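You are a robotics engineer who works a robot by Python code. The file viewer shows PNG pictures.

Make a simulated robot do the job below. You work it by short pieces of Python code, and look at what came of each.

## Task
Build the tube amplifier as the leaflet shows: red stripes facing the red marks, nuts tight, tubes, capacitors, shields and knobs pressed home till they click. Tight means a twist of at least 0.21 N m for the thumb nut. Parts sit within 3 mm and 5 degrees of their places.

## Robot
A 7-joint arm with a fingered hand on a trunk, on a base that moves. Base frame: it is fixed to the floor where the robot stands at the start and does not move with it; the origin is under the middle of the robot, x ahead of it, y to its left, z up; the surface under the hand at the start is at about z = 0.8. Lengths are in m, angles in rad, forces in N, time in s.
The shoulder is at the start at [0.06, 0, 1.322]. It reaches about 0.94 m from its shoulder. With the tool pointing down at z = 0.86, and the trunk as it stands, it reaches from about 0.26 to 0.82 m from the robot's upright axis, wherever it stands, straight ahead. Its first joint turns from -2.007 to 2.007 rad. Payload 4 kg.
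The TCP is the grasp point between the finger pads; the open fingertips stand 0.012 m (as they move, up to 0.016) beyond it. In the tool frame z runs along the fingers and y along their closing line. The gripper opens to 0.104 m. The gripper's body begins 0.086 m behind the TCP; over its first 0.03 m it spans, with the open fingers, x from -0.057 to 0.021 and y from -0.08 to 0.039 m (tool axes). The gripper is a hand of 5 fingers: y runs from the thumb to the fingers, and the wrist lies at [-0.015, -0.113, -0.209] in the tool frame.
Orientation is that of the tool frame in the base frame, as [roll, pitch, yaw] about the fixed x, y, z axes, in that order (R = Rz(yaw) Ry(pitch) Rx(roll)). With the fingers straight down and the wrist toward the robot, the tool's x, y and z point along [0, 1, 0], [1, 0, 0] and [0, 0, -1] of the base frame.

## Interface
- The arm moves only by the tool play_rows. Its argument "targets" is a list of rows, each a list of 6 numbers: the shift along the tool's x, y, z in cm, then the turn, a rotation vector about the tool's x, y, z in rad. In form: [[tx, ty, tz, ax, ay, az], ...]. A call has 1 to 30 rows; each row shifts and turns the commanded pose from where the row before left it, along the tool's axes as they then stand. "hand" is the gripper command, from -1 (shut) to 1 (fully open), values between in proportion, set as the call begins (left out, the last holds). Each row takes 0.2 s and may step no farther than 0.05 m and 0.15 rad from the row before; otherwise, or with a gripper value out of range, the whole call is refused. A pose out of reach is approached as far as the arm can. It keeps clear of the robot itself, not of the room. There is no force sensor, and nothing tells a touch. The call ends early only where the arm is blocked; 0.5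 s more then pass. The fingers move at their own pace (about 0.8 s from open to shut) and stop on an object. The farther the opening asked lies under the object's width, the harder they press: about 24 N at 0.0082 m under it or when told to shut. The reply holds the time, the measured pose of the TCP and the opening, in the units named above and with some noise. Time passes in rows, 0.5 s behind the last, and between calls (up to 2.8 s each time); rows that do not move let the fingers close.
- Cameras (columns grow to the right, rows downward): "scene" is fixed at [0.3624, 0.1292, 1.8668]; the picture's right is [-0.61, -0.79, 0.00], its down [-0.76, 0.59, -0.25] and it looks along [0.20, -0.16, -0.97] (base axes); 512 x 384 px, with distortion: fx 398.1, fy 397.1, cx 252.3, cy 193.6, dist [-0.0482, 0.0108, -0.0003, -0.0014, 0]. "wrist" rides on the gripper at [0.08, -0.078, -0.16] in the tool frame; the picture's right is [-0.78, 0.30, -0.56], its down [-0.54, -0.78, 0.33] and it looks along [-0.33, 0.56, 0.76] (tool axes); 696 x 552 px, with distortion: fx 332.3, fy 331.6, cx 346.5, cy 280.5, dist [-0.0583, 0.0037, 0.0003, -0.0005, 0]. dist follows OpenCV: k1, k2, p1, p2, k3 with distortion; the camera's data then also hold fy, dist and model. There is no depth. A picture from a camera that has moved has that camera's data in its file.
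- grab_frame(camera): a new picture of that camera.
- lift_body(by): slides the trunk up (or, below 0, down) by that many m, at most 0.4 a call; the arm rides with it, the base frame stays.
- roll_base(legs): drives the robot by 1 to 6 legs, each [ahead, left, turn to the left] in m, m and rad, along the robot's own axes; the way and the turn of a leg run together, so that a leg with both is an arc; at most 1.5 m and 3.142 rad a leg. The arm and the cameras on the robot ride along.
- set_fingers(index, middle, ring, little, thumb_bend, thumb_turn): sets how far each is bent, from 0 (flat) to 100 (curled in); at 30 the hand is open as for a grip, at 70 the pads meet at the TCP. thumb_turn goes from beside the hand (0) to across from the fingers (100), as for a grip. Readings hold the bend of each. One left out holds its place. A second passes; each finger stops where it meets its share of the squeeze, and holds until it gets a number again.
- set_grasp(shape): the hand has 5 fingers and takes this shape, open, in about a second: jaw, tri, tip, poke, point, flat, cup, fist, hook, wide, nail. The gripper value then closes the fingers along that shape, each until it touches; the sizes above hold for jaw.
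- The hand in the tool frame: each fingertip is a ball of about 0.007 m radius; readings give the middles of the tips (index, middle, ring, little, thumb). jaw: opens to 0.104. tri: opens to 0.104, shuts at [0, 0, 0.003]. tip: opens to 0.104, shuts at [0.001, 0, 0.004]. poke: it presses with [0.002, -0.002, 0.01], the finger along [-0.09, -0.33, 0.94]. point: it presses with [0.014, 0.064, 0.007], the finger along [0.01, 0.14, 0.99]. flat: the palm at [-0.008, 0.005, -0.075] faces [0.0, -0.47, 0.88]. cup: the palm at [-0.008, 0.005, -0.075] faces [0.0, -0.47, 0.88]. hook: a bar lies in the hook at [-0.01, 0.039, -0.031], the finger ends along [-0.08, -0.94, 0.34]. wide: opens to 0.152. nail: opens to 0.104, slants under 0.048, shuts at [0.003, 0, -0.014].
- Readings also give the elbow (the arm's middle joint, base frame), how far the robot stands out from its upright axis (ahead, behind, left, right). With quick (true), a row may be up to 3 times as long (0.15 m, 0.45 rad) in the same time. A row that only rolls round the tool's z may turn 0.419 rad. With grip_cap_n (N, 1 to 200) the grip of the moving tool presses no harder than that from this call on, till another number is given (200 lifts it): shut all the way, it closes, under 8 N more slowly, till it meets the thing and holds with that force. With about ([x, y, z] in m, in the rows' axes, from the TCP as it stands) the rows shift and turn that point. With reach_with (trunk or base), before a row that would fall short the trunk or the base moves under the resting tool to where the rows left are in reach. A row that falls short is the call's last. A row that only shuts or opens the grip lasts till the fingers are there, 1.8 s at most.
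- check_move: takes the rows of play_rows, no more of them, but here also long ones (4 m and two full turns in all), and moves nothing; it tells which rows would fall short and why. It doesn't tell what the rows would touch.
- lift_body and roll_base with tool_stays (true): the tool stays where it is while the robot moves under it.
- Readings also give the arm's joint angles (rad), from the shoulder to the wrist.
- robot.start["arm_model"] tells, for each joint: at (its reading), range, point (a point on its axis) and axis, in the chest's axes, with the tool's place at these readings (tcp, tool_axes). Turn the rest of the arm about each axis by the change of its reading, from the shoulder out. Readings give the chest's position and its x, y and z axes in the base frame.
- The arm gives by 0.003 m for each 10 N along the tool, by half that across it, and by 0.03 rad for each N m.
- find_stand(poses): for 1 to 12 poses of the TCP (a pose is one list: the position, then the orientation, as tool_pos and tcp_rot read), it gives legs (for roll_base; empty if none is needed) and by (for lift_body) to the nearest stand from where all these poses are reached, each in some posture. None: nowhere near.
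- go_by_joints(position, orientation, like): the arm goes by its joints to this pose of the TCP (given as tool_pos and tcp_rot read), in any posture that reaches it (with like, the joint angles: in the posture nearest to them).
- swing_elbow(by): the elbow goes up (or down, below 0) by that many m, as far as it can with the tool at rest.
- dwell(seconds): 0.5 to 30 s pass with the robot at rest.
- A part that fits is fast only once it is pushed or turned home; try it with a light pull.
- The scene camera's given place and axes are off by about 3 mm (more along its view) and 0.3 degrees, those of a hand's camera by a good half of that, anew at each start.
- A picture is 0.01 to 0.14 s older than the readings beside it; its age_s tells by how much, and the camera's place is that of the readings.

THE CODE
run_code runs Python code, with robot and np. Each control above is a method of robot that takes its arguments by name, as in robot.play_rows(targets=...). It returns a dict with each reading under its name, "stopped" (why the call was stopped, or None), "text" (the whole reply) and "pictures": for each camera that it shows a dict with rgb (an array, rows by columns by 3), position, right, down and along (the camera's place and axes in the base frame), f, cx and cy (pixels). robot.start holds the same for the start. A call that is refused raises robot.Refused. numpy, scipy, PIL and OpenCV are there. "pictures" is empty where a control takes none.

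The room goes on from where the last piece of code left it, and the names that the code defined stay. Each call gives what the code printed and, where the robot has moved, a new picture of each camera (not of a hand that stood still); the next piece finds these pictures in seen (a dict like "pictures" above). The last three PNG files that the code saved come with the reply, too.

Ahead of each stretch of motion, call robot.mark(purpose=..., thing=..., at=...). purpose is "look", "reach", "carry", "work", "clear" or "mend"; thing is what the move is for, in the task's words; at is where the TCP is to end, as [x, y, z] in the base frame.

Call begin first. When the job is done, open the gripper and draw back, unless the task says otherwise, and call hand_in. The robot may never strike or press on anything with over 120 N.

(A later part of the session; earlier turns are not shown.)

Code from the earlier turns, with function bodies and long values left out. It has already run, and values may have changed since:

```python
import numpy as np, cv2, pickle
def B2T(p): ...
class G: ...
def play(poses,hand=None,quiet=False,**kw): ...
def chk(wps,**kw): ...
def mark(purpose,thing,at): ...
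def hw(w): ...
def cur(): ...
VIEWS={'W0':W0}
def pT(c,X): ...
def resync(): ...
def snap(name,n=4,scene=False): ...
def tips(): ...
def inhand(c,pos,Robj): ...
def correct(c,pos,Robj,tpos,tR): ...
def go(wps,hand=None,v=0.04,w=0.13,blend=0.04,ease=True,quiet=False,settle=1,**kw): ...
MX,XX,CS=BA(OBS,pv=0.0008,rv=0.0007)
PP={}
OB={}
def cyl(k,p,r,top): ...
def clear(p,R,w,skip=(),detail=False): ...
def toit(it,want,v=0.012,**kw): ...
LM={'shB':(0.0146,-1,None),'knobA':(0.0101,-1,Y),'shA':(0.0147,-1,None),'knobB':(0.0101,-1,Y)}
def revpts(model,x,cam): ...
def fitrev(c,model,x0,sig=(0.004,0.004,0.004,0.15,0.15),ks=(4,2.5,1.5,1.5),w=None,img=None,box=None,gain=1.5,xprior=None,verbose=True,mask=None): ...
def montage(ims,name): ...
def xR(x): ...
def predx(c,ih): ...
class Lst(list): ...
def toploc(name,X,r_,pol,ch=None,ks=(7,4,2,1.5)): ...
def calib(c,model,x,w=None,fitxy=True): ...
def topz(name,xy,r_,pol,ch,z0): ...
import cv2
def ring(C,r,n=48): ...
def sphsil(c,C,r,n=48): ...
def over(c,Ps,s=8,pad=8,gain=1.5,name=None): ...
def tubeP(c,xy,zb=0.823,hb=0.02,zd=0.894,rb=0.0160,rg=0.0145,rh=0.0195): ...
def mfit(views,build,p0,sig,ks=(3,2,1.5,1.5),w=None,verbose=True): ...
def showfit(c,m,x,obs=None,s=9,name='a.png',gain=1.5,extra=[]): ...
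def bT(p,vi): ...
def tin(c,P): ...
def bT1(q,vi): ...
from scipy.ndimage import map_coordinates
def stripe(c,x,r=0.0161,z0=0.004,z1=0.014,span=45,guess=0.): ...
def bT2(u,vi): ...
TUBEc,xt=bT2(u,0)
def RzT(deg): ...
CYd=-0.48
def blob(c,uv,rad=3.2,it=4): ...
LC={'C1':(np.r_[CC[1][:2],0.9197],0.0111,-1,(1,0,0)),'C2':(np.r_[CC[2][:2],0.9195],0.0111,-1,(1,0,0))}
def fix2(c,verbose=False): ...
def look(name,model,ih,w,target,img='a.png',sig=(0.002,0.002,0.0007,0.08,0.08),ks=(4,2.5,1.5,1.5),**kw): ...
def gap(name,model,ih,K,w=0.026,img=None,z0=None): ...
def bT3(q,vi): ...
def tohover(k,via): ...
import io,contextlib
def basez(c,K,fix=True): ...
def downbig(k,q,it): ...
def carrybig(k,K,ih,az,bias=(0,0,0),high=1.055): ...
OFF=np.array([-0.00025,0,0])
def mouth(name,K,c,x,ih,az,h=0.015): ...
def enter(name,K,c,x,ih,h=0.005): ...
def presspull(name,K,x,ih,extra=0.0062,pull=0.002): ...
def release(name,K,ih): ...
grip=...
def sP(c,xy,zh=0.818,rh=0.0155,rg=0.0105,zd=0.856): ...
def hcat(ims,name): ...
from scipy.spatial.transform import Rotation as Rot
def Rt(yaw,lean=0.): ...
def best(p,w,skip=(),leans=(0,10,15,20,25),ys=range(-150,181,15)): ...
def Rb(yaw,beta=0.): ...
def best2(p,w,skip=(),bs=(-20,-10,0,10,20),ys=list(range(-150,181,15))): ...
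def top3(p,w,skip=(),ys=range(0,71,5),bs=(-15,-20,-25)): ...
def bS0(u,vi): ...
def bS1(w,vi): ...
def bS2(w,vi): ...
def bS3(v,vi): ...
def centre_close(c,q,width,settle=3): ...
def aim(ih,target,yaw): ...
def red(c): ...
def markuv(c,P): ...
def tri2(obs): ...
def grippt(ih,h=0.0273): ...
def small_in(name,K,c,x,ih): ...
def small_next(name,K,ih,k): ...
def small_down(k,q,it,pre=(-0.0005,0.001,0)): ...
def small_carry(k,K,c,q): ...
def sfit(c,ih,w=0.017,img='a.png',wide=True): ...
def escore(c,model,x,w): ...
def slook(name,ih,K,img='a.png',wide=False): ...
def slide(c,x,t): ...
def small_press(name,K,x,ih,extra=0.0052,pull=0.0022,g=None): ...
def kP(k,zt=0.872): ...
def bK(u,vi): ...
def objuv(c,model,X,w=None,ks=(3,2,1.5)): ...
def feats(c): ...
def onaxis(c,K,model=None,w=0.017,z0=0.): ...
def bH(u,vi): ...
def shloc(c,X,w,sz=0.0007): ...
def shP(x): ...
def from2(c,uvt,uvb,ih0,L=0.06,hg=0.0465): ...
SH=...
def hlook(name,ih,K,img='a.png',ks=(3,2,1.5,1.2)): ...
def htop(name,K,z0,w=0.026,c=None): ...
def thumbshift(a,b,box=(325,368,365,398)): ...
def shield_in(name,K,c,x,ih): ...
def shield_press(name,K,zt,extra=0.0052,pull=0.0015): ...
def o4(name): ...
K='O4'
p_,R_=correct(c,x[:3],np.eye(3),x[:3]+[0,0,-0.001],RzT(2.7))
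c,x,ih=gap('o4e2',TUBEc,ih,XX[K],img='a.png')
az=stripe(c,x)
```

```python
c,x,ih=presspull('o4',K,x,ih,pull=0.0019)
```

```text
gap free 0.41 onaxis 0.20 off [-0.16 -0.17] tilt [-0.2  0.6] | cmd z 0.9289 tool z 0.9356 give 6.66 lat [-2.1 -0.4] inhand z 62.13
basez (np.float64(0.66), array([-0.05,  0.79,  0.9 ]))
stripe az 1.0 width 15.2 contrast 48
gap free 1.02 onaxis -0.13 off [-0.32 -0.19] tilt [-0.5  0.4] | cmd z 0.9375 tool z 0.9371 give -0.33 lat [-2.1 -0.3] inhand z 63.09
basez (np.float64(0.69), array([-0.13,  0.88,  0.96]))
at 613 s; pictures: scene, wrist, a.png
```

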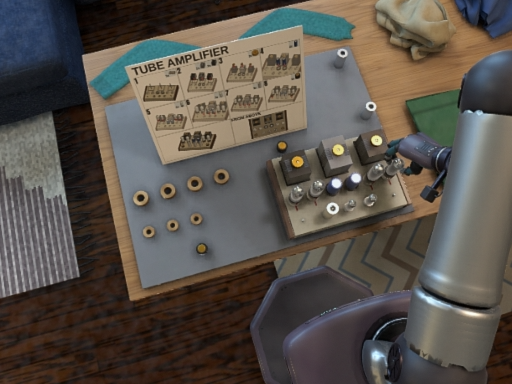

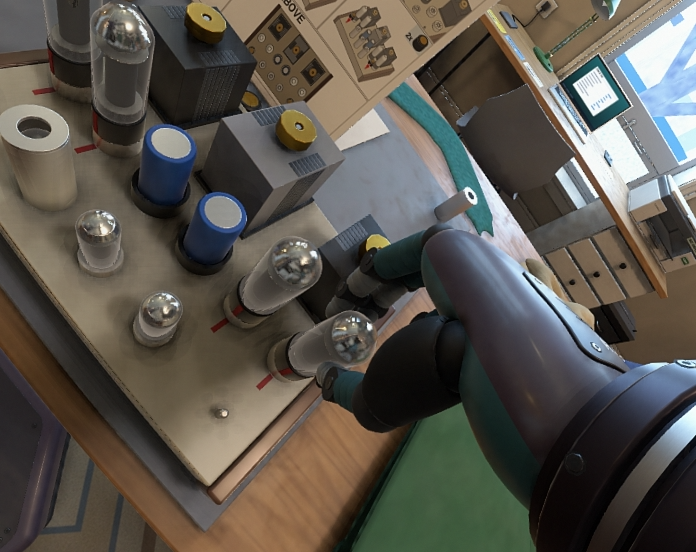

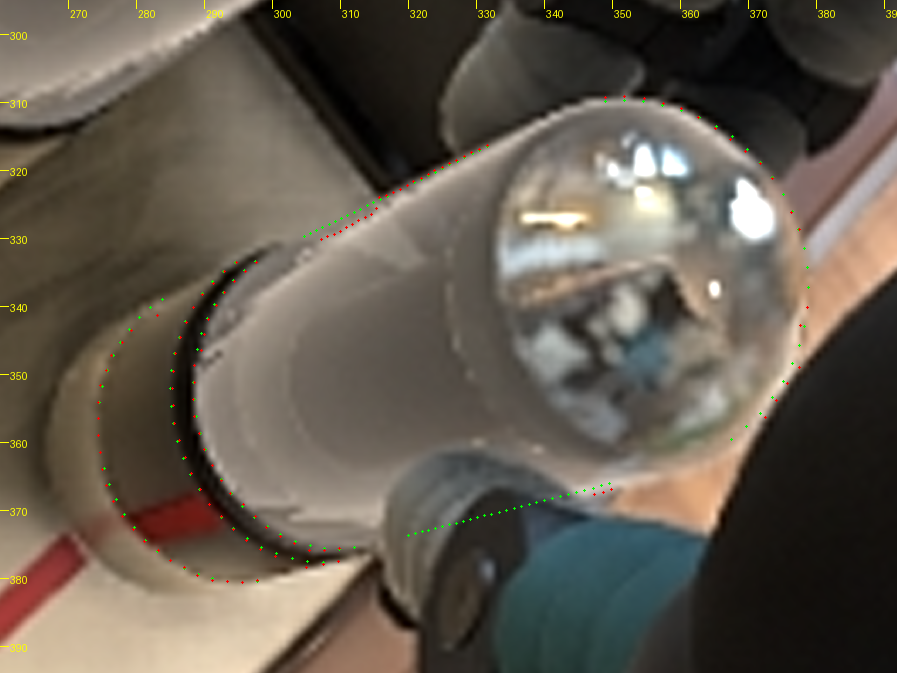

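```python
G.pins=[]
p0=cur();mark('clear','big tube',np.r_[p0[:2],0.99]);grip(hw(0.046))
c=o4('o4r');stripe(c,np.r_[XX[K][:2],XX[K][2]+0.001,0,0]);
with contextlib.redirect_stdout(io.StringIO()): c_=fix2(VIEWS['o4u'])
stripe(c_,np.r_[XX[K][:2],XX[K][2]+0.001,0,0]);
```

```text
t 614.9 cmd [ 0.4906 -0.1808  0.9375] err mm [-0.18 -0.61  1.57] deg [ 0.12 -0.06  0.27] w 0.0469 q [ 0.46  1.17 -0.44  1.81 -1.35 -0.98  0.48] stop None
o4r basez (np.float64(0.64), array([-0.03,  0.84,  0.9 ])) give [-2.23  0.42  1.45] in tool [ 0.   0.5 -7.6]
stripe az 1.8 width 15.2 contrast 47
stripe az 1.6 width 15.4 contrast 49
at 615 s; pictures: scene, wrist
```

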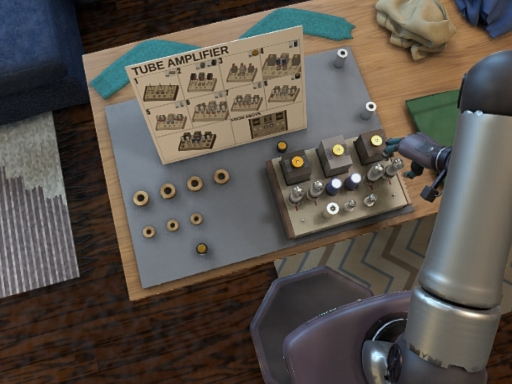

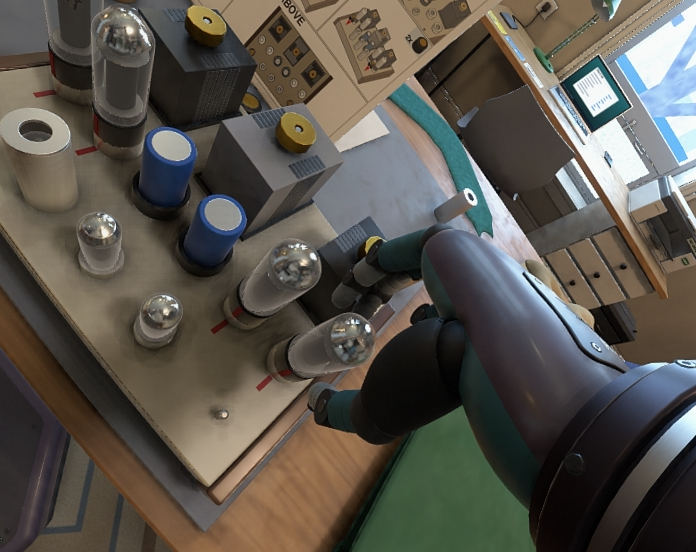

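```python
RH=Rb(78,-20);s=PP['shB'][:2]
mark('reach','shield',np.r_[s,0.859])
wps=[(np.r_[p0[:2],1.005],G.R.copy()),(np.r_[0.60,-0.205,1.01],Rb(58,-12)),(np.r_[s-[0.005,0],0.965],RH),(np.r_[s,0.92],RH),(np.r_[s,0.893],RH)]
print([round(clear(p_,R_,0.046)[0]*1e3) for p_,R_ in wps]);print(chk(wps+[(np.r_[s,0.857],RH)]))
go(wps,settle=2,blend=0.025)
c=snap('hBh',3)
def shloc2(c,X,w):
    u=mfit([c],lambda u,vi:([('all',0.060,0.0144+u[3],{'pol':-1,'g':3}),('all',0.060,0.0068-u[3],{'pol':1,'g':3})],np.r_[u[:2],u[2]-0.060,0,0]),[*X,0],[.003,.003,0.0015,.0001],ks=(6,3,1.5,1.5),w=[w]);print(np.round(u*1e3,2),np.round(mfit.sd*1e3,2));return u[:3]
T_=shloc2(c,PP['shB'],0.047);it=tin(c,T_-[0,0,0.0135]);print(it*1e3)
over(c,[ring(T_,0.0144),ring(T_,0.0068),ring(T_-[0,0,0.06],0.01455)],8,name='a.png');
```

```text
[34, 71, 84, 40, 16]
every row is in reach
fingertips at the last pose, as now bent (base frame): [[0.572, -0.416, 0.851], [0.585, -0.425, 0.857], [0.56, -0.453, 0.919], [0.568, -0.459, 0.929], [0.545, -0.472, 0.855]]
None
t 618.0 cmd [ 0.685  -0.2062  0.893 ] err mm [-1.35  1.29  2.38] deg [ 0.23 -0.15  0.24] w 0.0469 q [ 0.46  1.55 -0.43  0.87 -1.78 -1.2   0.32] stop None
res [(48, 0.02, 0.13), (48, 0.01, 0.06)]
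[ 684.04 -206.25  869.58    0.02] [0.29 0.1  0.3  0.02]
[12.9182 -1.3803 37.1186]
at 618 s; pictures: scene, wrist, a.png
```

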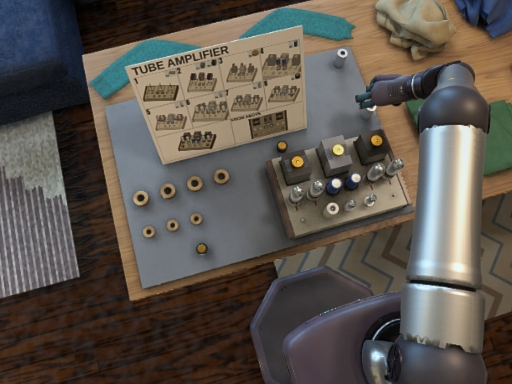

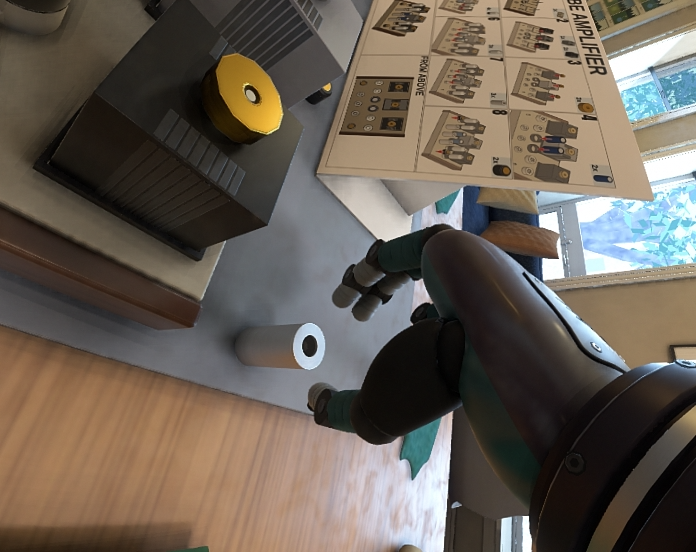

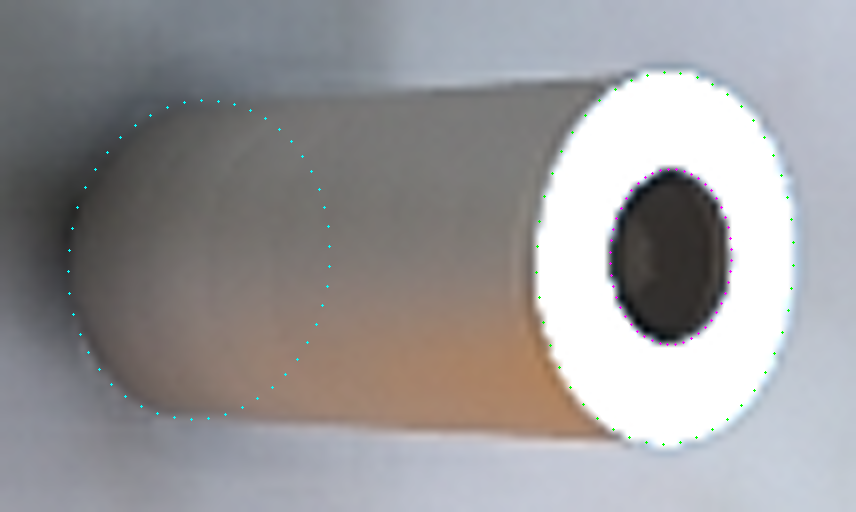

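```python
HW=np.array([0.0012,0.001,0.0035])
print(clear(np.r_[s,0.858],RH,0.046,['shB']))
toit(it,HW,settle=2)
c=snap('hBg',4);T_=shloc2(c,T_,0.047);print(tin(c,T_-[0,0,0.0135])*1e3)
```

```text
(np.float64(0.04308295360951785), 'T3')
t 619.5 cmd [ 0.685  -0.2087  0.8574] err mm [-0.11  1.18  1.88] deg [ 0.25 -0.14  0.19] w 0.0469 q [ 0.48  1.65 -0.42  0.77 -1.76 -1.18  0.33] stop None
res [(48, 0.01, 0.09), (48, -0.01, 0.08)]
[ 685.82 -207.84  869.68    0.04] [0.29 0.1  0.22 0.02]
[ 0.1469 -0.1789  3.2506]
at 620 s; pictures: scene, wrist
```

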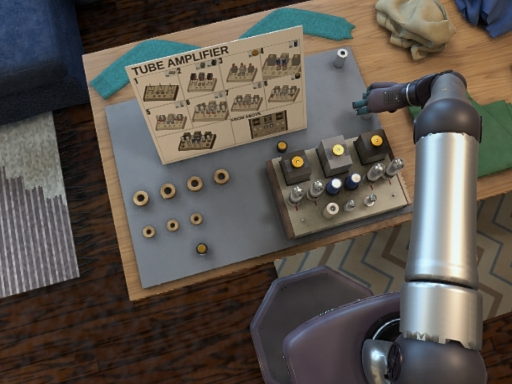

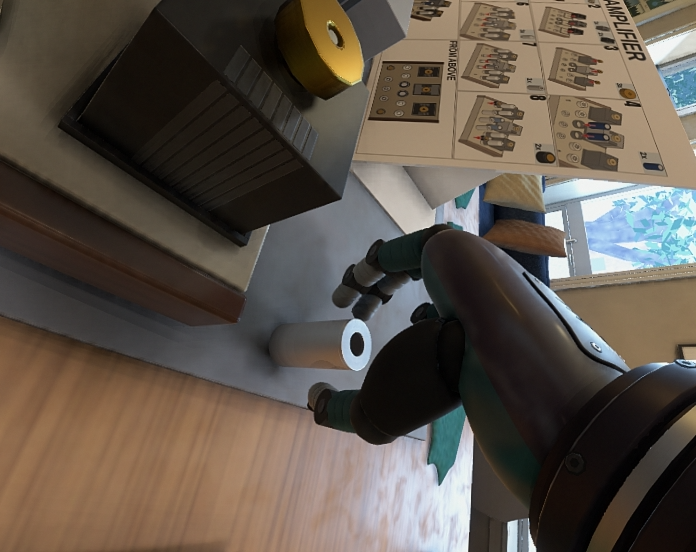

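```python
def shield_grab(k,name,c,T_):
    d=tin(c,T_-[0,0,0.0135])-HW
    if np.linalg.norm(d[:2])>0.001:
        play([(G.p+G.R@d,G.R.copy())],quiet=True);c=snap(name+'g2',3);T_=shloc2(c,T_,0.047)
    print(tin(c,T_-[0,0,0.0135])*1e3);ih0=inhand(c,T_-[0,0,0.06],np.eye(3))
    grip(hw(0.017));tips();del OB[k];LM.pop(k,None);return ih0
ih0=shield_grab('shB','hB',c,T_);K='N3'
mark('carry','shield',np.r_[XX[K][:2],0.909])
p0=cur()
go([(p0+[0,0,0.04],G.R.copy())],v=0.02,settle=0,ease=False,quiet=True)
c=snap('hBl',3);x=predx(c,ih0);over(c,shP(x),8,name='a.png');
```

```text
res [(48, -0.02, 0.08), (48, -0.02, 0.08)]
[ 684.93 -207.31  869.58    0.04] [0.29 0.1  0.22 0.02]
[1.3509 1.0883 3.1928]
t 621.5 cmd [ 0.6857 -0.21    0.858 ] err mm [-0.79  1.57  1.63] deg [ 0.22 -0.21  0.24] w 0.0197 q [ 0.48  1.65 -0.42  0.76 -1.76 -1.18  0.34] stop None
[61.0, 63.0, 99.0, 100.0, 60.0, 100.0] [[0.0092, 0.0187, 0.004], [-0.0088, 0.0166, 0.0034], [-0.0004, -0.0183, 0.0032]]
at 623 s; pictures: scene, wrist, a.png
```

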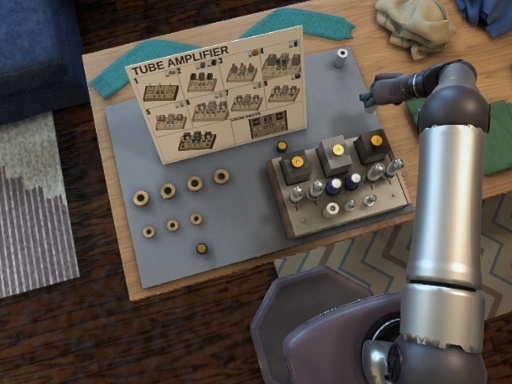

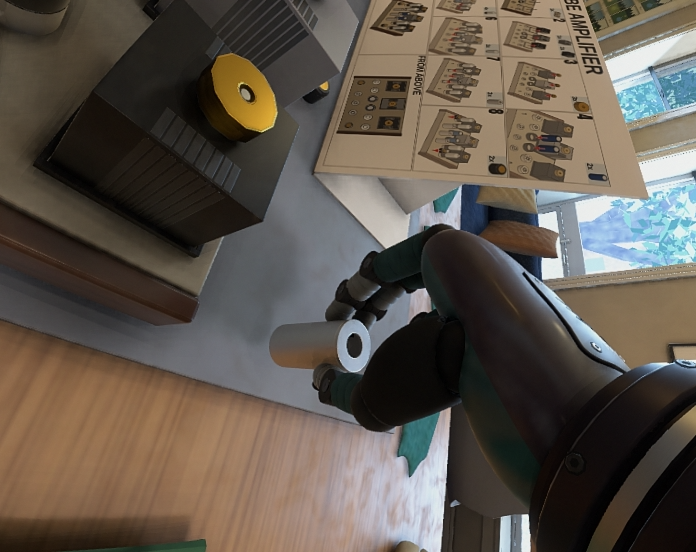

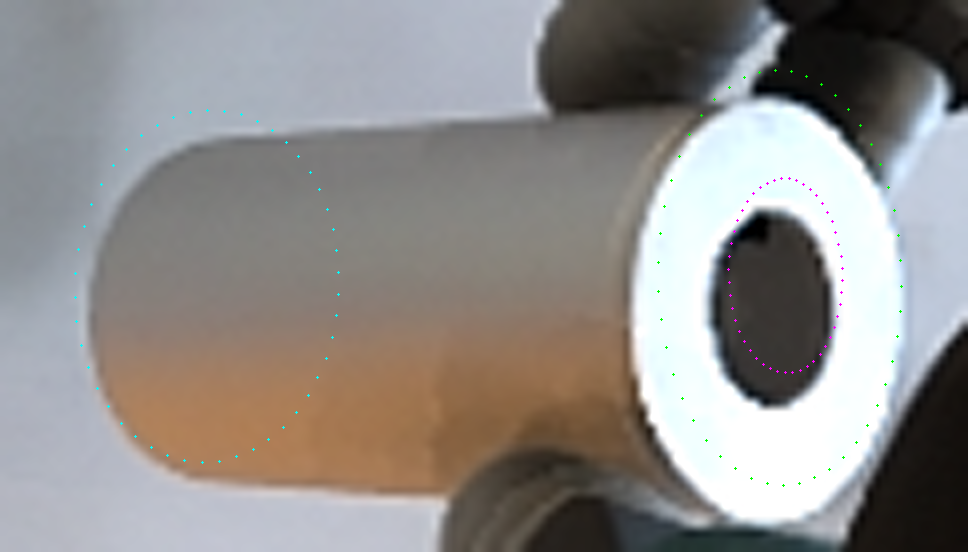

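```python
def hfit(c,ih,img='a.png',w=0.026):
    x=predx(c,ih);top=x[:3]+xR(x)[:,2]*0.06;Rx=xR(x)
    u=mfit([c],lambda u,vi:(SH[:2],np.r_[u-Rx[:,2]*0.06,x[3:]]),top,[.003]*3,ks=(7,4,2,1.5),w=[w],verbose=False)
    rgb=cv2.GaussianBlur(c['rgb'].astype(np.float32),(0,0),0.6);cam=B2T(c['position']);best=[]
    for t1 in np.arange(-10,10.1,1.):
        for t2 in np.arange(-10,10.1,1.):
            xx=np.r_[0,0,0,x[3]+np.radians(t1),x[4]+np.radians(t2)];xx[:3]=u-xR(xx)[:,2]*0.06;sc=0
            for P,Pt,Pn,it_ in revpts([('sil',0.002,0.035,0.01455,{}),SH[3]],xx,cam):
                uv=pT(c,P);n=pT(c,Pn)-uv;n/=np.linalg.norm(n,axis=1,keepdims=True)
                S=lambda q:np.stack([map_coordinates(rgb[...,i],[q[:,1],q[:,0]],order=1) for i in range(3)],1)
                sc+=np.linalg.norm(S(uv+n)-S(uv-n),axis=1).clip(0,20).sum()
            best.append((sc,xx))
    xx=max(best,key=lambda t:t[0])[1]
    x=fitrev(c,SH,xx,sig=(0.002,0.002,0.001,0.1,0.1),w=w,ks=(2,1.5,1.2),img=img);ih2=inhand(c,x[:3],xR(x))
    print('in hand',np.round(ih2[0]*1e3,2),'grip',np.round(grippt(ih2,0.0465),2),'lean %.1f'%np.degrees(np.arcsin(-ih2[1][0,2])));return x,ih2
x,ih=hfit(c,ih0)
def bestyaw(ih,K,ys=range(10,61,5)):
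    r=[]
    for y in ys:
        p_,R_=aim(ih,np.r_[XX[K][:2],0.8575],y);r.append((round(clear(p_,R_,0.038,['S'+K])[0]*1e3,1),y))
    print(r);return max(r)[1]
yw=bestyaw(ih,K)
p_,R_=aim(ih,np.r_[XX[K][:2],0.922]+[0.0015,0.001,-0.001],yw);p0=cur()
wps=[(np.r_[p0[:2]-[0.005,0],0.99],G.R.copy()),(np.r_[0.60,-0.185,1.035],Rb(55,-20)),(np.r_[p_[0]+0.005,p_[1]-0.002,1.035],R_),(p_+[0,0,0.025],R_),(p_,R_)]
go(wps,settle=2,blend=0.02)
G.shafts=['K1','K2']
c=fix2(snap('hBs',3));x,ih=hfit(c,ih);print(np.round((x[:3]-XX[K])*1e3,2),x[2])
```

```text
fit [ 0.6871 -0.209   0.8495] tilt [ 1.55 -3.58] sd [0.22 0.1  0.26 0.1  0.16] res [(41, -0.08), (48, 0.11), (21, 0.25), (41, 0.19), (26, -0.03)]
in hand [14.98 -0.19 46.63] grip [ 1.46 -1.8   2.17] lean 16.9
[(np.float64(1.9), 10), (np.float64(2.9), 15), (np.float64(4.4), 20), (np.float64(4.7), 25), (np.float64(4.4), 30), (np.float64(4.6), 35), (np.float64(5.4), 40), (np.float64(6.6), 45), (np.float64(5.3), 50), (np.float64(2.9), 55), (np.float64(1.1), 60)]
t 626.3 cmd [ 0.4349 -0.103   0.9699] err mm [-0.38 -0.43  1.4 ] deg [ 0.19 -0.04  0.36] w 0.0208 q [ 0.38  1.02 -0.42  2.21 -1.15 -1.01 -0.31] stop None
fix n 12 rms 0.09 true-cmd mm [-2.94  0.14  1.77] [ 0.21 -0.07  0.4 ]
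C1 H1 mO1 mO4 K1 K2
fit [ 0.4295 -0.1037  0.9218] tilt [-0.16  1.82] sd [0.22 0.08 0.25 0.09 0.16] res [(45, -0.1), (48, -0.04), (21, 0.15), (39, 0.12), (24, -0.1)]
in hand [15.64 -0.77 47.47] grip [ 1.27 -1.09  3.24] lean 18.0
[-2.08  1.15 53.68] 0.9217876393871459
at 626 s; pictures: scene, wrist, a.png
```

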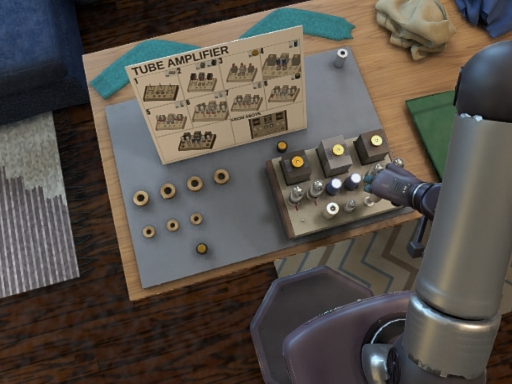

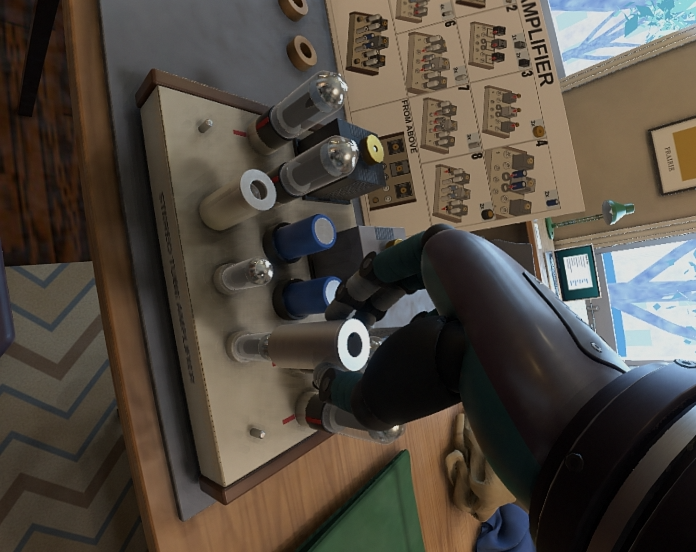

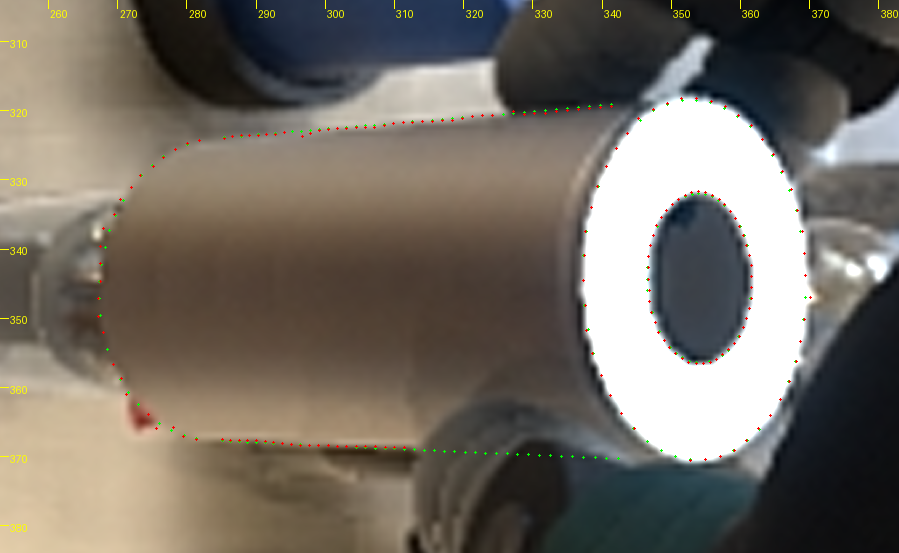

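```python
for dy in (-5,0,3,6):
    p_,R_=correct(c,x[:3],xR(x),np.r_[XX[K][:2],0.8593],RzT(dy));pt=p_+(B2T(c['tool'][0])-cur())
    print(dy,[(round(a_*1e3,1),b_) for a_,b_ in [clear(pt+[0,0,dz],R_,w_,['S'+K]) for dz,w_ in ((-0.002,0.028),(0.02,0.028),(0,0.035),(0.015,0.035))]])
p_,R_=correct(c,x[:3],xR(x),np.r_[XX[K][:2],0.9165],np.eye(3))
go([(p_+[0,0,0.003],R_),(p_,R_)],v=0.006,settle=1,blend=0.002,quiet=True)
c,x,ih=hlook('hBm',ih,K)
```

```text
-5 [(np.float64(8.1), 'BO3'), (np.float64(20.2), 'C2'), (np.float64(8.9), 'BO3'), (np.float64(15.1), 'C2')]
0 [(np.float64(8.7), 'SN2'), (np.float64(19.3), 'SN2'), (np.float64(8.9), 'SN2'), (np.float64(15.0), 'C2')]
3 [(np.float64(7.4), 'SN2'), (np.float64(18.4), 'SN2'), (np.float64(7.5), 'SN2'), (np.float64(14.6), 'SN2')]
6 [(np.float64(6.2), 'SN2'), (np.float64(17.6), 'SN2'), (np.float64(6.2), 'SN2'), (np.float64(13.5), 'SN2')]
fix n 12 rms 0.08 true-cmd mm [-2.54 -0.81  2.26] [-0.1   0.1   0.48]
C1 H1 mO1 mO4 K1 K2
fit [ 0.4319 -0.1071  0.9172] tilt [-1.55  0.22] sd [0.23 0.09 0.24 0.09 0.16] res [(46, -0.05), (48, -0.02), (20, 0.1), (38, 0.14), (20, -0.05)]
in hand [14.89 -1.52 47.57] grip [ 1.17 -1.09  3.15] | bottom z 0.9172 off [ 0.32 -2.27] [61.0, 62.0, 100.0, 100.0, 60.0, 100.0]
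at 627 s; pictures: scene, wrist, a.png
```

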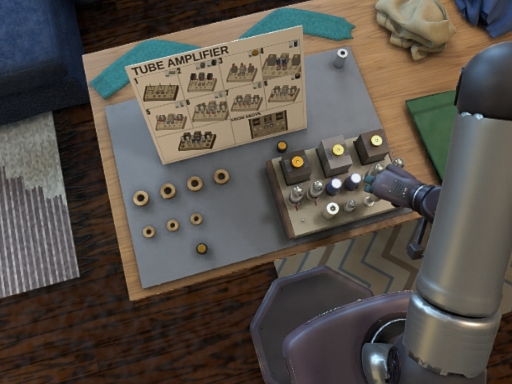

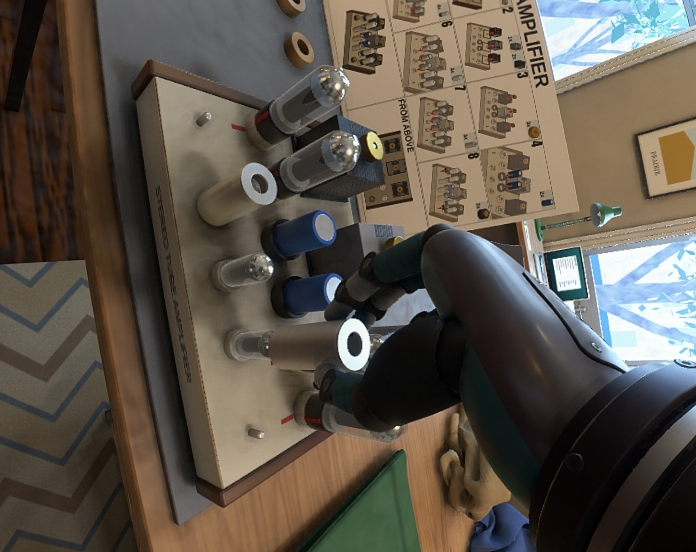

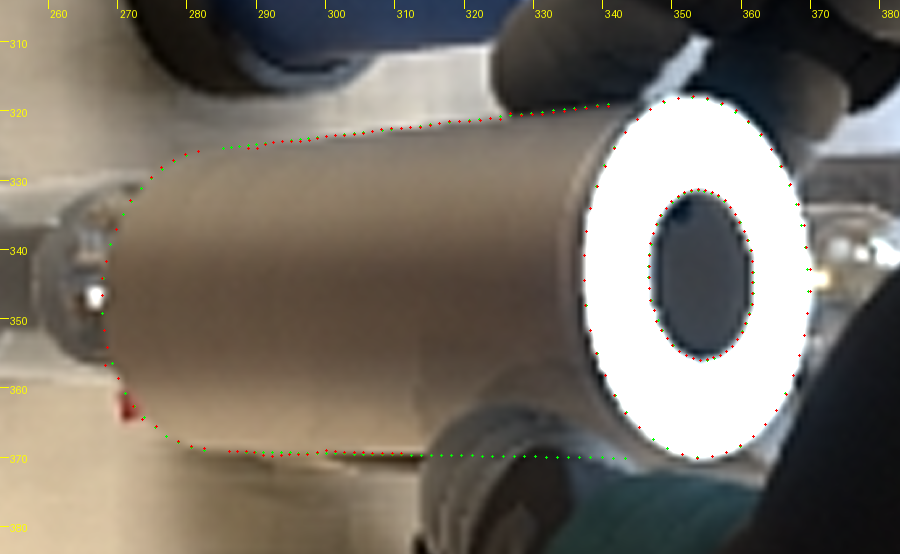

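```python
p_,R_=correct(c,x[:3],xR(x),np.r_[XX[K][:2]+[0,-0.0003],0.9115],Rot.from_rotvec([0.25*x[3],0.25*x[4],0]).as_matrix())
go([(p_+[0,0,0.003],R_),(p_,R_)],v=0.004,settle=1,blend=0.002,quiet=True)
c,x,ih=hlook('hBm2',ih,K)
```

```text
fix n 12 rms 0.07 true-cmd mm [-3.16 -0.84  1.52] [ 0.07 -0.14  0.48]
C1 H1 mO1 mO4 K1 K2
fit [ 0.4312 -0.1049  0.9108] tilt [-0.2  -0.22] sd [0.23 0.08 0.23 0.09 0.17] res [(46, -0.03), (48, -0.03), (20, 0.05), (41, 0.13), (20, -0.1)]
in hand [14.86 -1.47 47.58] grip [ 1.16 -1.07  3.15] | bottom z 0.9108 off [-0.37 -0.12] [61.0, 62.0, 100.0, 100.0, 60.0, 100.0]
at 628 s; pictures: scene, wrist, a.png
```

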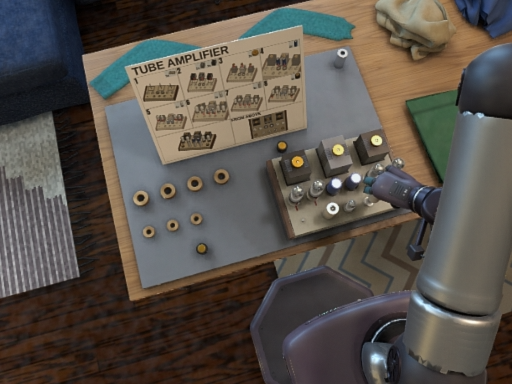

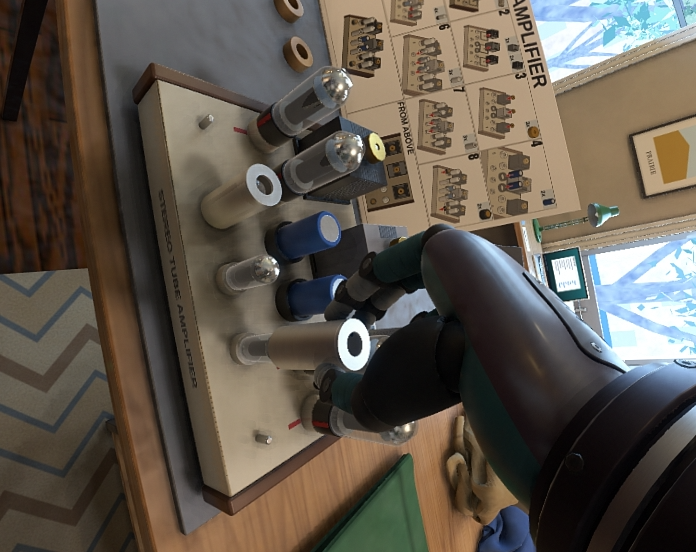

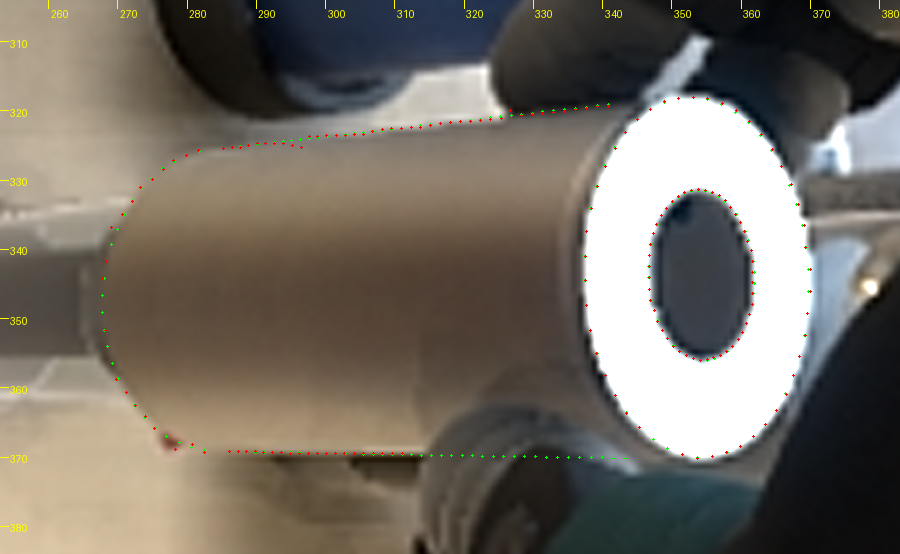

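```python
c,x,ih,zt=shield_in('hB',K,c,x,ih)
```

```text
fix n 12 rms 0.07 true-cmd mm [-2.99 -0.88  1.26] [-0.14 -0.43  0.45]
C1 H1 mO1 mO4 K1 K2
fit [ 0.4314 -0.1041  0.8711] tilt [0.99 0.03] sd [0.22 0.08 0.24 0.1  0.16] res [(43, -0.02), (48, -0.07), (20, -0.09), (37, 0.09), (25, 0.01)]
in hand [16.12 -1.51 46.98] grip [ 1.6  -1.62  2.81] | bottom z 0.8711 off [-0.09  0.72] [62.0, 63.0, 100.0, 100.0, 60.0, 100.0]
top z 0.9238 l off -0.39 n 91 | cmd z 0.9119 tool z 0.9132 give 1.30 top-tool 10.58 lat [-2.7 -1.1]
at 631 s; pictures: scene, wrist, a.png
```

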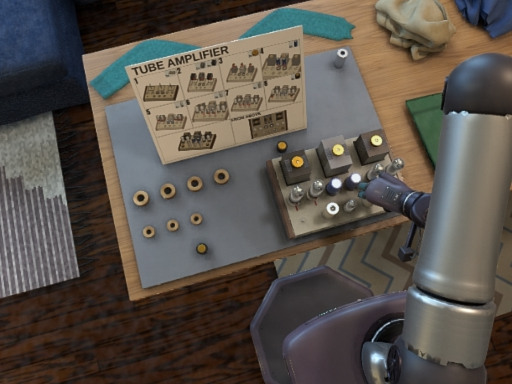

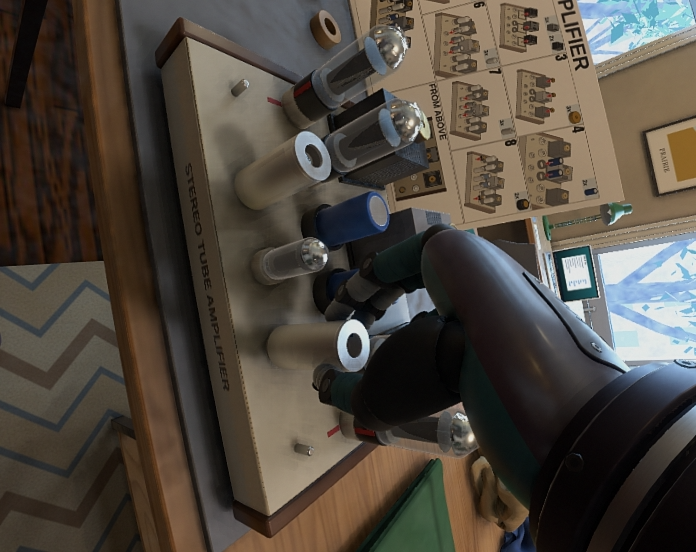

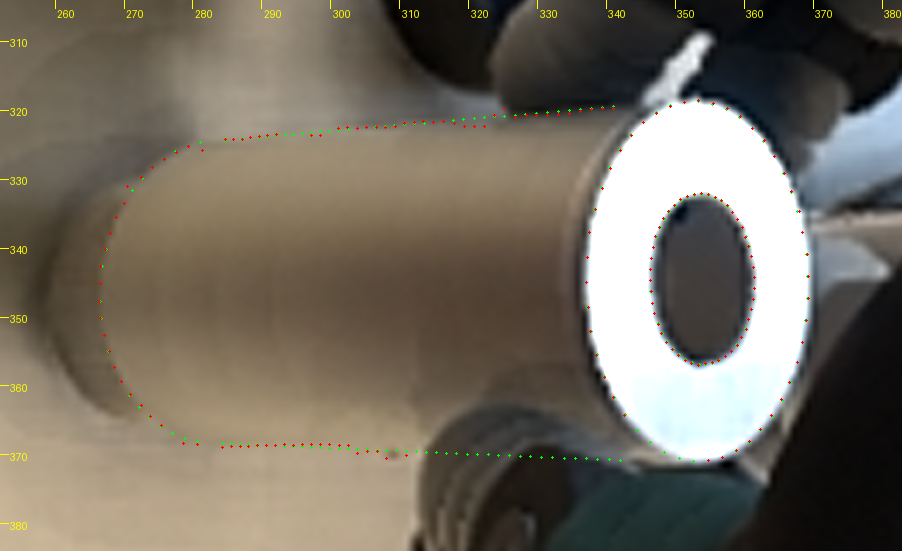

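```python
z1,z2=shield_press('hB',K,zt,extra=0.0048,pull=0.0014)
```

```text
top z 0.9193 l off 0.13 n 96 | cmd z 0.9026 tool z 0.9071 give 4.45 top-tool 12.21 lat [-3.2 -0.5]
top z 0.9193 l off 0.14 n 93 | cmd z 0.9085 tool z 0.9092 give 0.69 top-tool 10.14 lat [-3.4 -1.2]
at 633 s; pictures: scene, wrist
```

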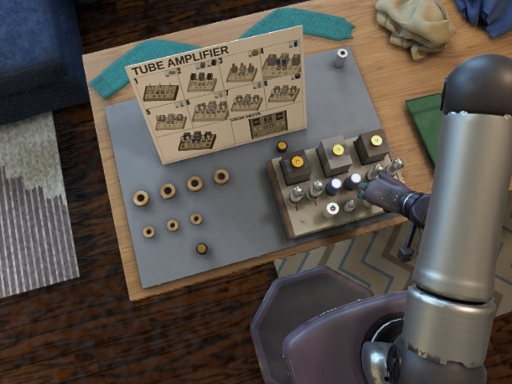

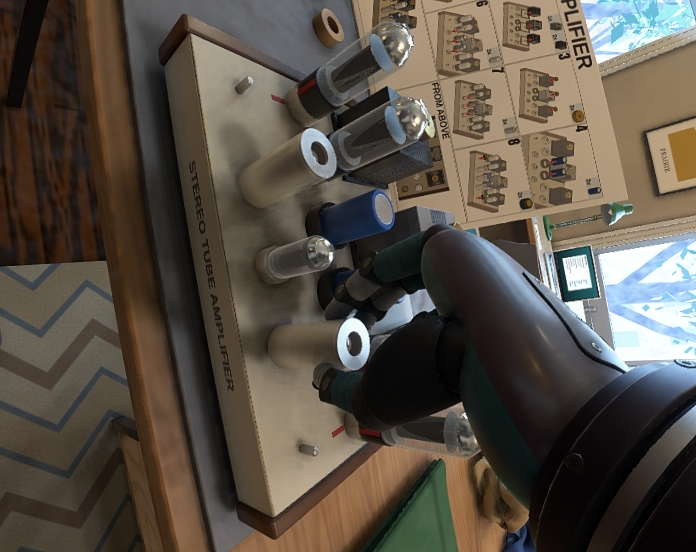

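```python
go([(cur()+[0,0,0.0006],None)],v=0.004,settle=0,ease=False,quiet=True)
c,zt,tz=htop('hBu2',K,0.9195)
if zt<0.9198:
    p0=cur();mark('clear','shield',np.r_[p0[:2],0.98]);grip(hw(0.035))
    c,zt,tz=htop('hBr',K,0.9195,w=0.037)
```

```text
top z 0.9193 l off 0.15 n 94 | cmd z 0.9091 tool z 0.9093 give 0.20 top-tool 10.02 lat [-3.6 -1.1]
t 634.7 cmd [ 0.4361 -0.1032  0.9091] err mm [-0.36 -1.4   0.53] deg [ 0.28 -0.04  0.42] w 0.0357 q [ 0.43  1.24 -0.36  2.1  -1.03 -1.09 -0.43] stop None
top z 0.9194 l off 0.17 n 95 | cmd z 0.9091 tool z 0.9106 give 1.50 top-tool 8.80 lat [-3.4 -1.2]
at 635 s; pictures: scene, wrist
```

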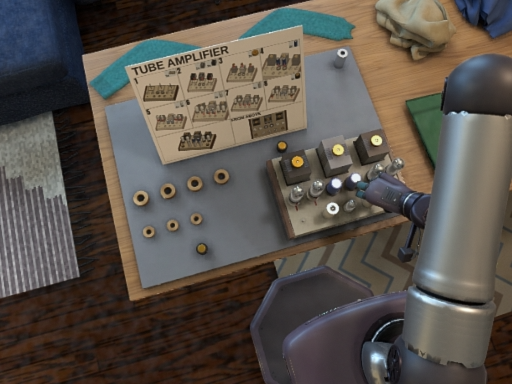

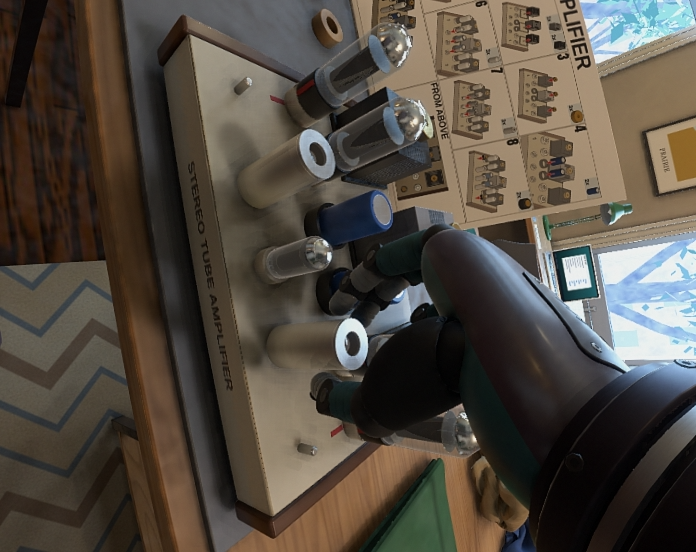

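```python
del OB['SN3'];cyl('HN3',XX['N3'],0.0147,0.9193);LC['H3']=(np.r_[XX['N3'][:2],0.9193],0.0144,-1,None)
p0=cur();RH=Rb(35,-20);s=PP['shC'][:2]
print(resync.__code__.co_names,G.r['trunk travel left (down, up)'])
wps=[(np.r_[p0[0]-0.003,p0[1],0.995],G.R.copy()),(np.r_[0.55,-0.135,1.02],Rb(42,-20)),(np.r_[0.76,-0.18,1.01],RH),(np.r_[s,0.993],RH)]
print([round(clear(p_,R_,0.046,['HN3'])[0]*1e3) for p_,R_ in wps+[(np.r_[s,0.93],RH)]],clear(np.r_[s,0.858],RH,0.046,['shC']));print(chk(wps))
```

```text
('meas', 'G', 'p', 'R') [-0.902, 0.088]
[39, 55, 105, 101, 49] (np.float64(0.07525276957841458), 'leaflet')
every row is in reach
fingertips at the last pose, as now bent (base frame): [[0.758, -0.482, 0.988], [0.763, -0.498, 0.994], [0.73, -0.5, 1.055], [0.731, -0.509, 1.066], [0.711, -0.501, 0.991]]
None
at 635 s; pictures: scene, wrist
```

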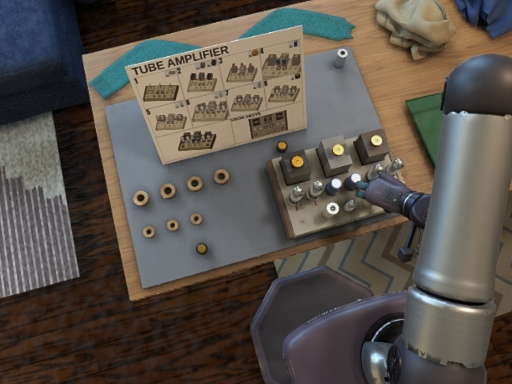

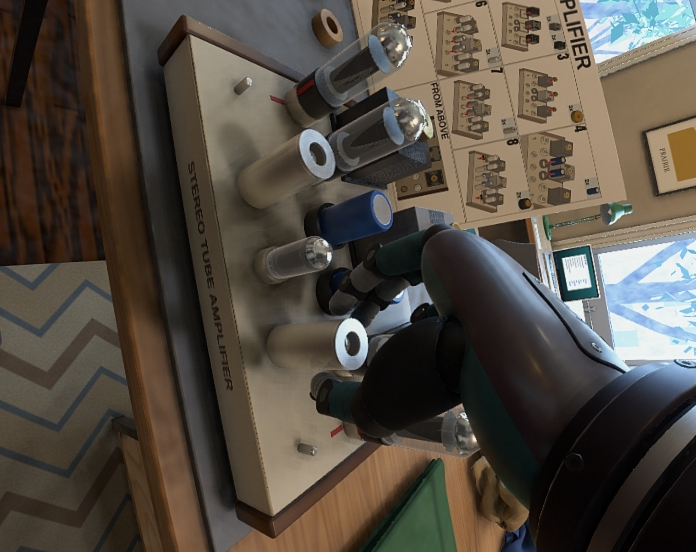

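```python
go([(np.r_[p0[0]-0.002,p0[1],0.945],G.R.copy())],v=0.025,settle=0,quiet=True,ease=False)
mark('reach','shield',np.r_[s,0.859])
wps[0]=(np.r_[p0[0]-0.003,p0[1],1.012],G.R.copy())
go(wps,hand=hw(0.046),settle=0,blend=0.02)
def trunk(by):
    G.r=robot.lift_body(by=by);G.p=G.p+[0,0,by];print(G.r['stopped'],np.round((np.array(G.r['tool_pos'])-G.p)*1e3,1),G.r['joint angles'])
trunk(-0.10)
c=snap('hCh',3);T_=shloc2(c,PP['shC']+[0,0,0.001],0.047);it=tin(c,T_-[0,0,0.0135]);print(it*1e3)
over(c,[ring(T_,0.0144),ring(T_,0.0068),ring(T_-[0,0,0.06],0.01455)],8,name='a.png');
```

```text
t 639.2 cmd [ 0.8669 -0.1881  0.993 ] err mm [0.19 3.37 1.44] deg [ 0.19 -0.18  0.65] w 0.0451 q [ 0.25  1.52 -0.54  0.56 -1.77 -0.73  1.36] stop None
None [1.8 1.3 2.1] [0.25, 1.524, -0.545, 0.569, -1.756, -0.733, 1.353]
res [(48, -0.0, 0.08), (48, 0.01, 0.07)]
[ 867.34 -190.32  870.78    0.01] [0.27 0.13 0.29 0.02]
[11.3171 -2.6877 37.6695]
at 641 s; pictures: scene, wrist, a.png
```

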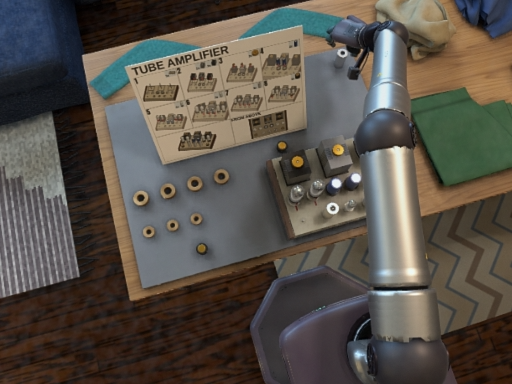

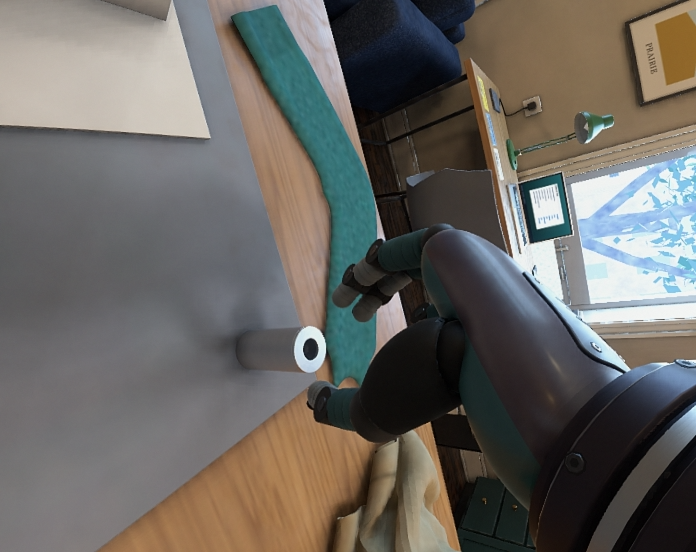

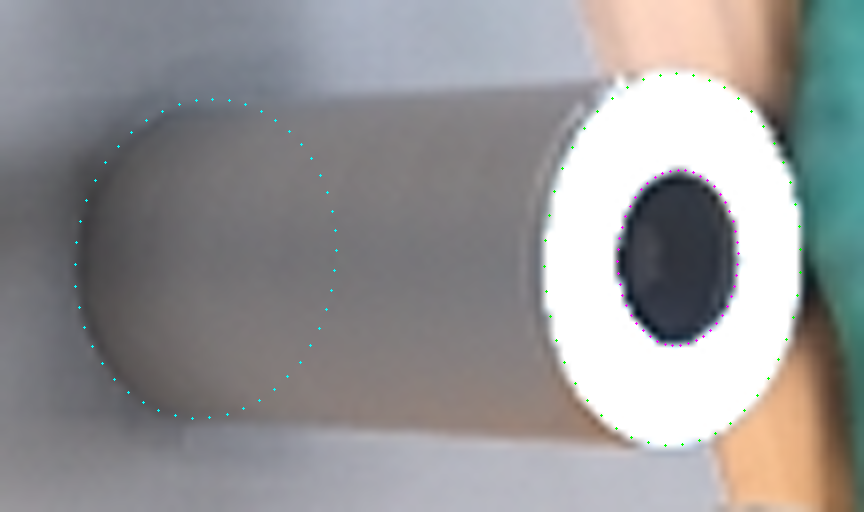

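```python
toit(it,HW,settle=2)
c=snap('hCg',4);T_=shloc2(c,T_,0.047);print(tin(c,T_-[0,0,0.0135])*1e3)
```

```text
t 642.8 cmd [ 0.8651 -0.192   0.8574] err mm [-1.28  3.16  0.99] deg [ 0.24 -0.27  0.78] w 0.0451 q [ 0.27  1.61 -0.54  0.49 -1.74 -0.71  1.35] stop None
res [(48, -0.01, 0.06), (48, 0.0, 0.06)]
[ 865.51 -187.8   869.06   -0.02] [0.27 0.12 0.22 0.02]
[0.8506 1.9564 2.748 ]
at 643 s; pictures: scene, wrist
```

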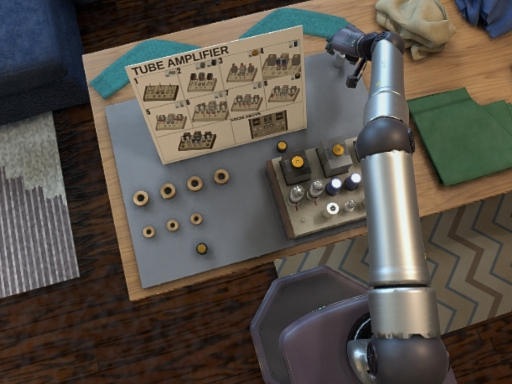

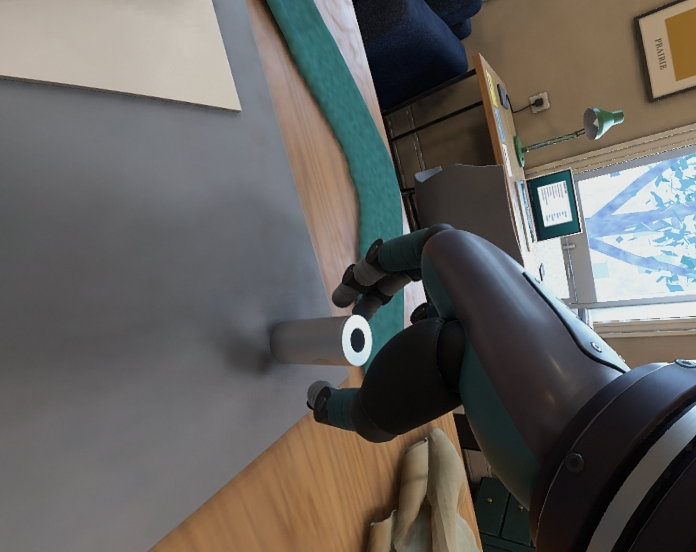

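```python
ih0=inhand(c,T_-[0,0,0.06],np.eye(3))
grip(hw(0.017));tips();del OB['shC'];K='N2'
mark('carry','shield',np.r_[XX[K][:2],0.909])
trunk(0.10)
c=snap('hCl',3);x,ih=hfit(c,ih0)
def bestyaw(ih,K,ys=range(5,51,5)):
    r=[]
    for y in ys:
        p_,R_=aim(ih,np.r_[XX[K][:2],0.8585],y);cl=clear(p_,R_,0.034,['S'+K]);r.append((float(round(cl[0]*1e3,1)),y,cl[1]))
    print(r);return max(r)[1]
yw=bestyaw(ih,K)
```

```text
t 644.3 cmd [ 0.8651 -0.192   0.8574] err mm [-1.09  3.53  0.73] deg [ 0.28 -0.26  0.78] w 0.021 q [ 0.27  1.61 -0.54  0.49 -1.74 -0.71  1.35] stop None
[61.0, 63.0, 99.0, 100.0, 61.0, 100.0] [[0.0088, 0.0179, 0.0041], [-0.0082, 0.0169, 0.0046], [0.0007, -0.018, 0.0022]]
None [1.7 2.1 0.9] [0.278, 1.609, -0.539, 0.489, -1.745, -0.71, 1.349]
fit [ 0.8674 -0.1916  0.9098] tilt [-3.8  -3.55] sd [0.22 0.11 0.27 0.1  0.15] res [(47, 0.05), (48, 0.02), (19, -0.05), (40, 0.15), (26, 0.04)]
in hand [13.13 -0.18 46.43] grip [ 1.25 -0.45  1.47] lean 14.8
[(4.2, 5, 'C1'), (4.7, 10, 'C1'), (5.8, 15, 'C1'), (7.4, 20, 'C1'), (8.2, 25, 'C1'), (7.7, 30, 'C1'), (7.6, 35, 'C1'), (6.5, 40, 'HN1'), (3.9, 45, 'HN1'), (1.6, 50, 'HN1')]
at 646 s; pictures: scene, wrist, a.png
```

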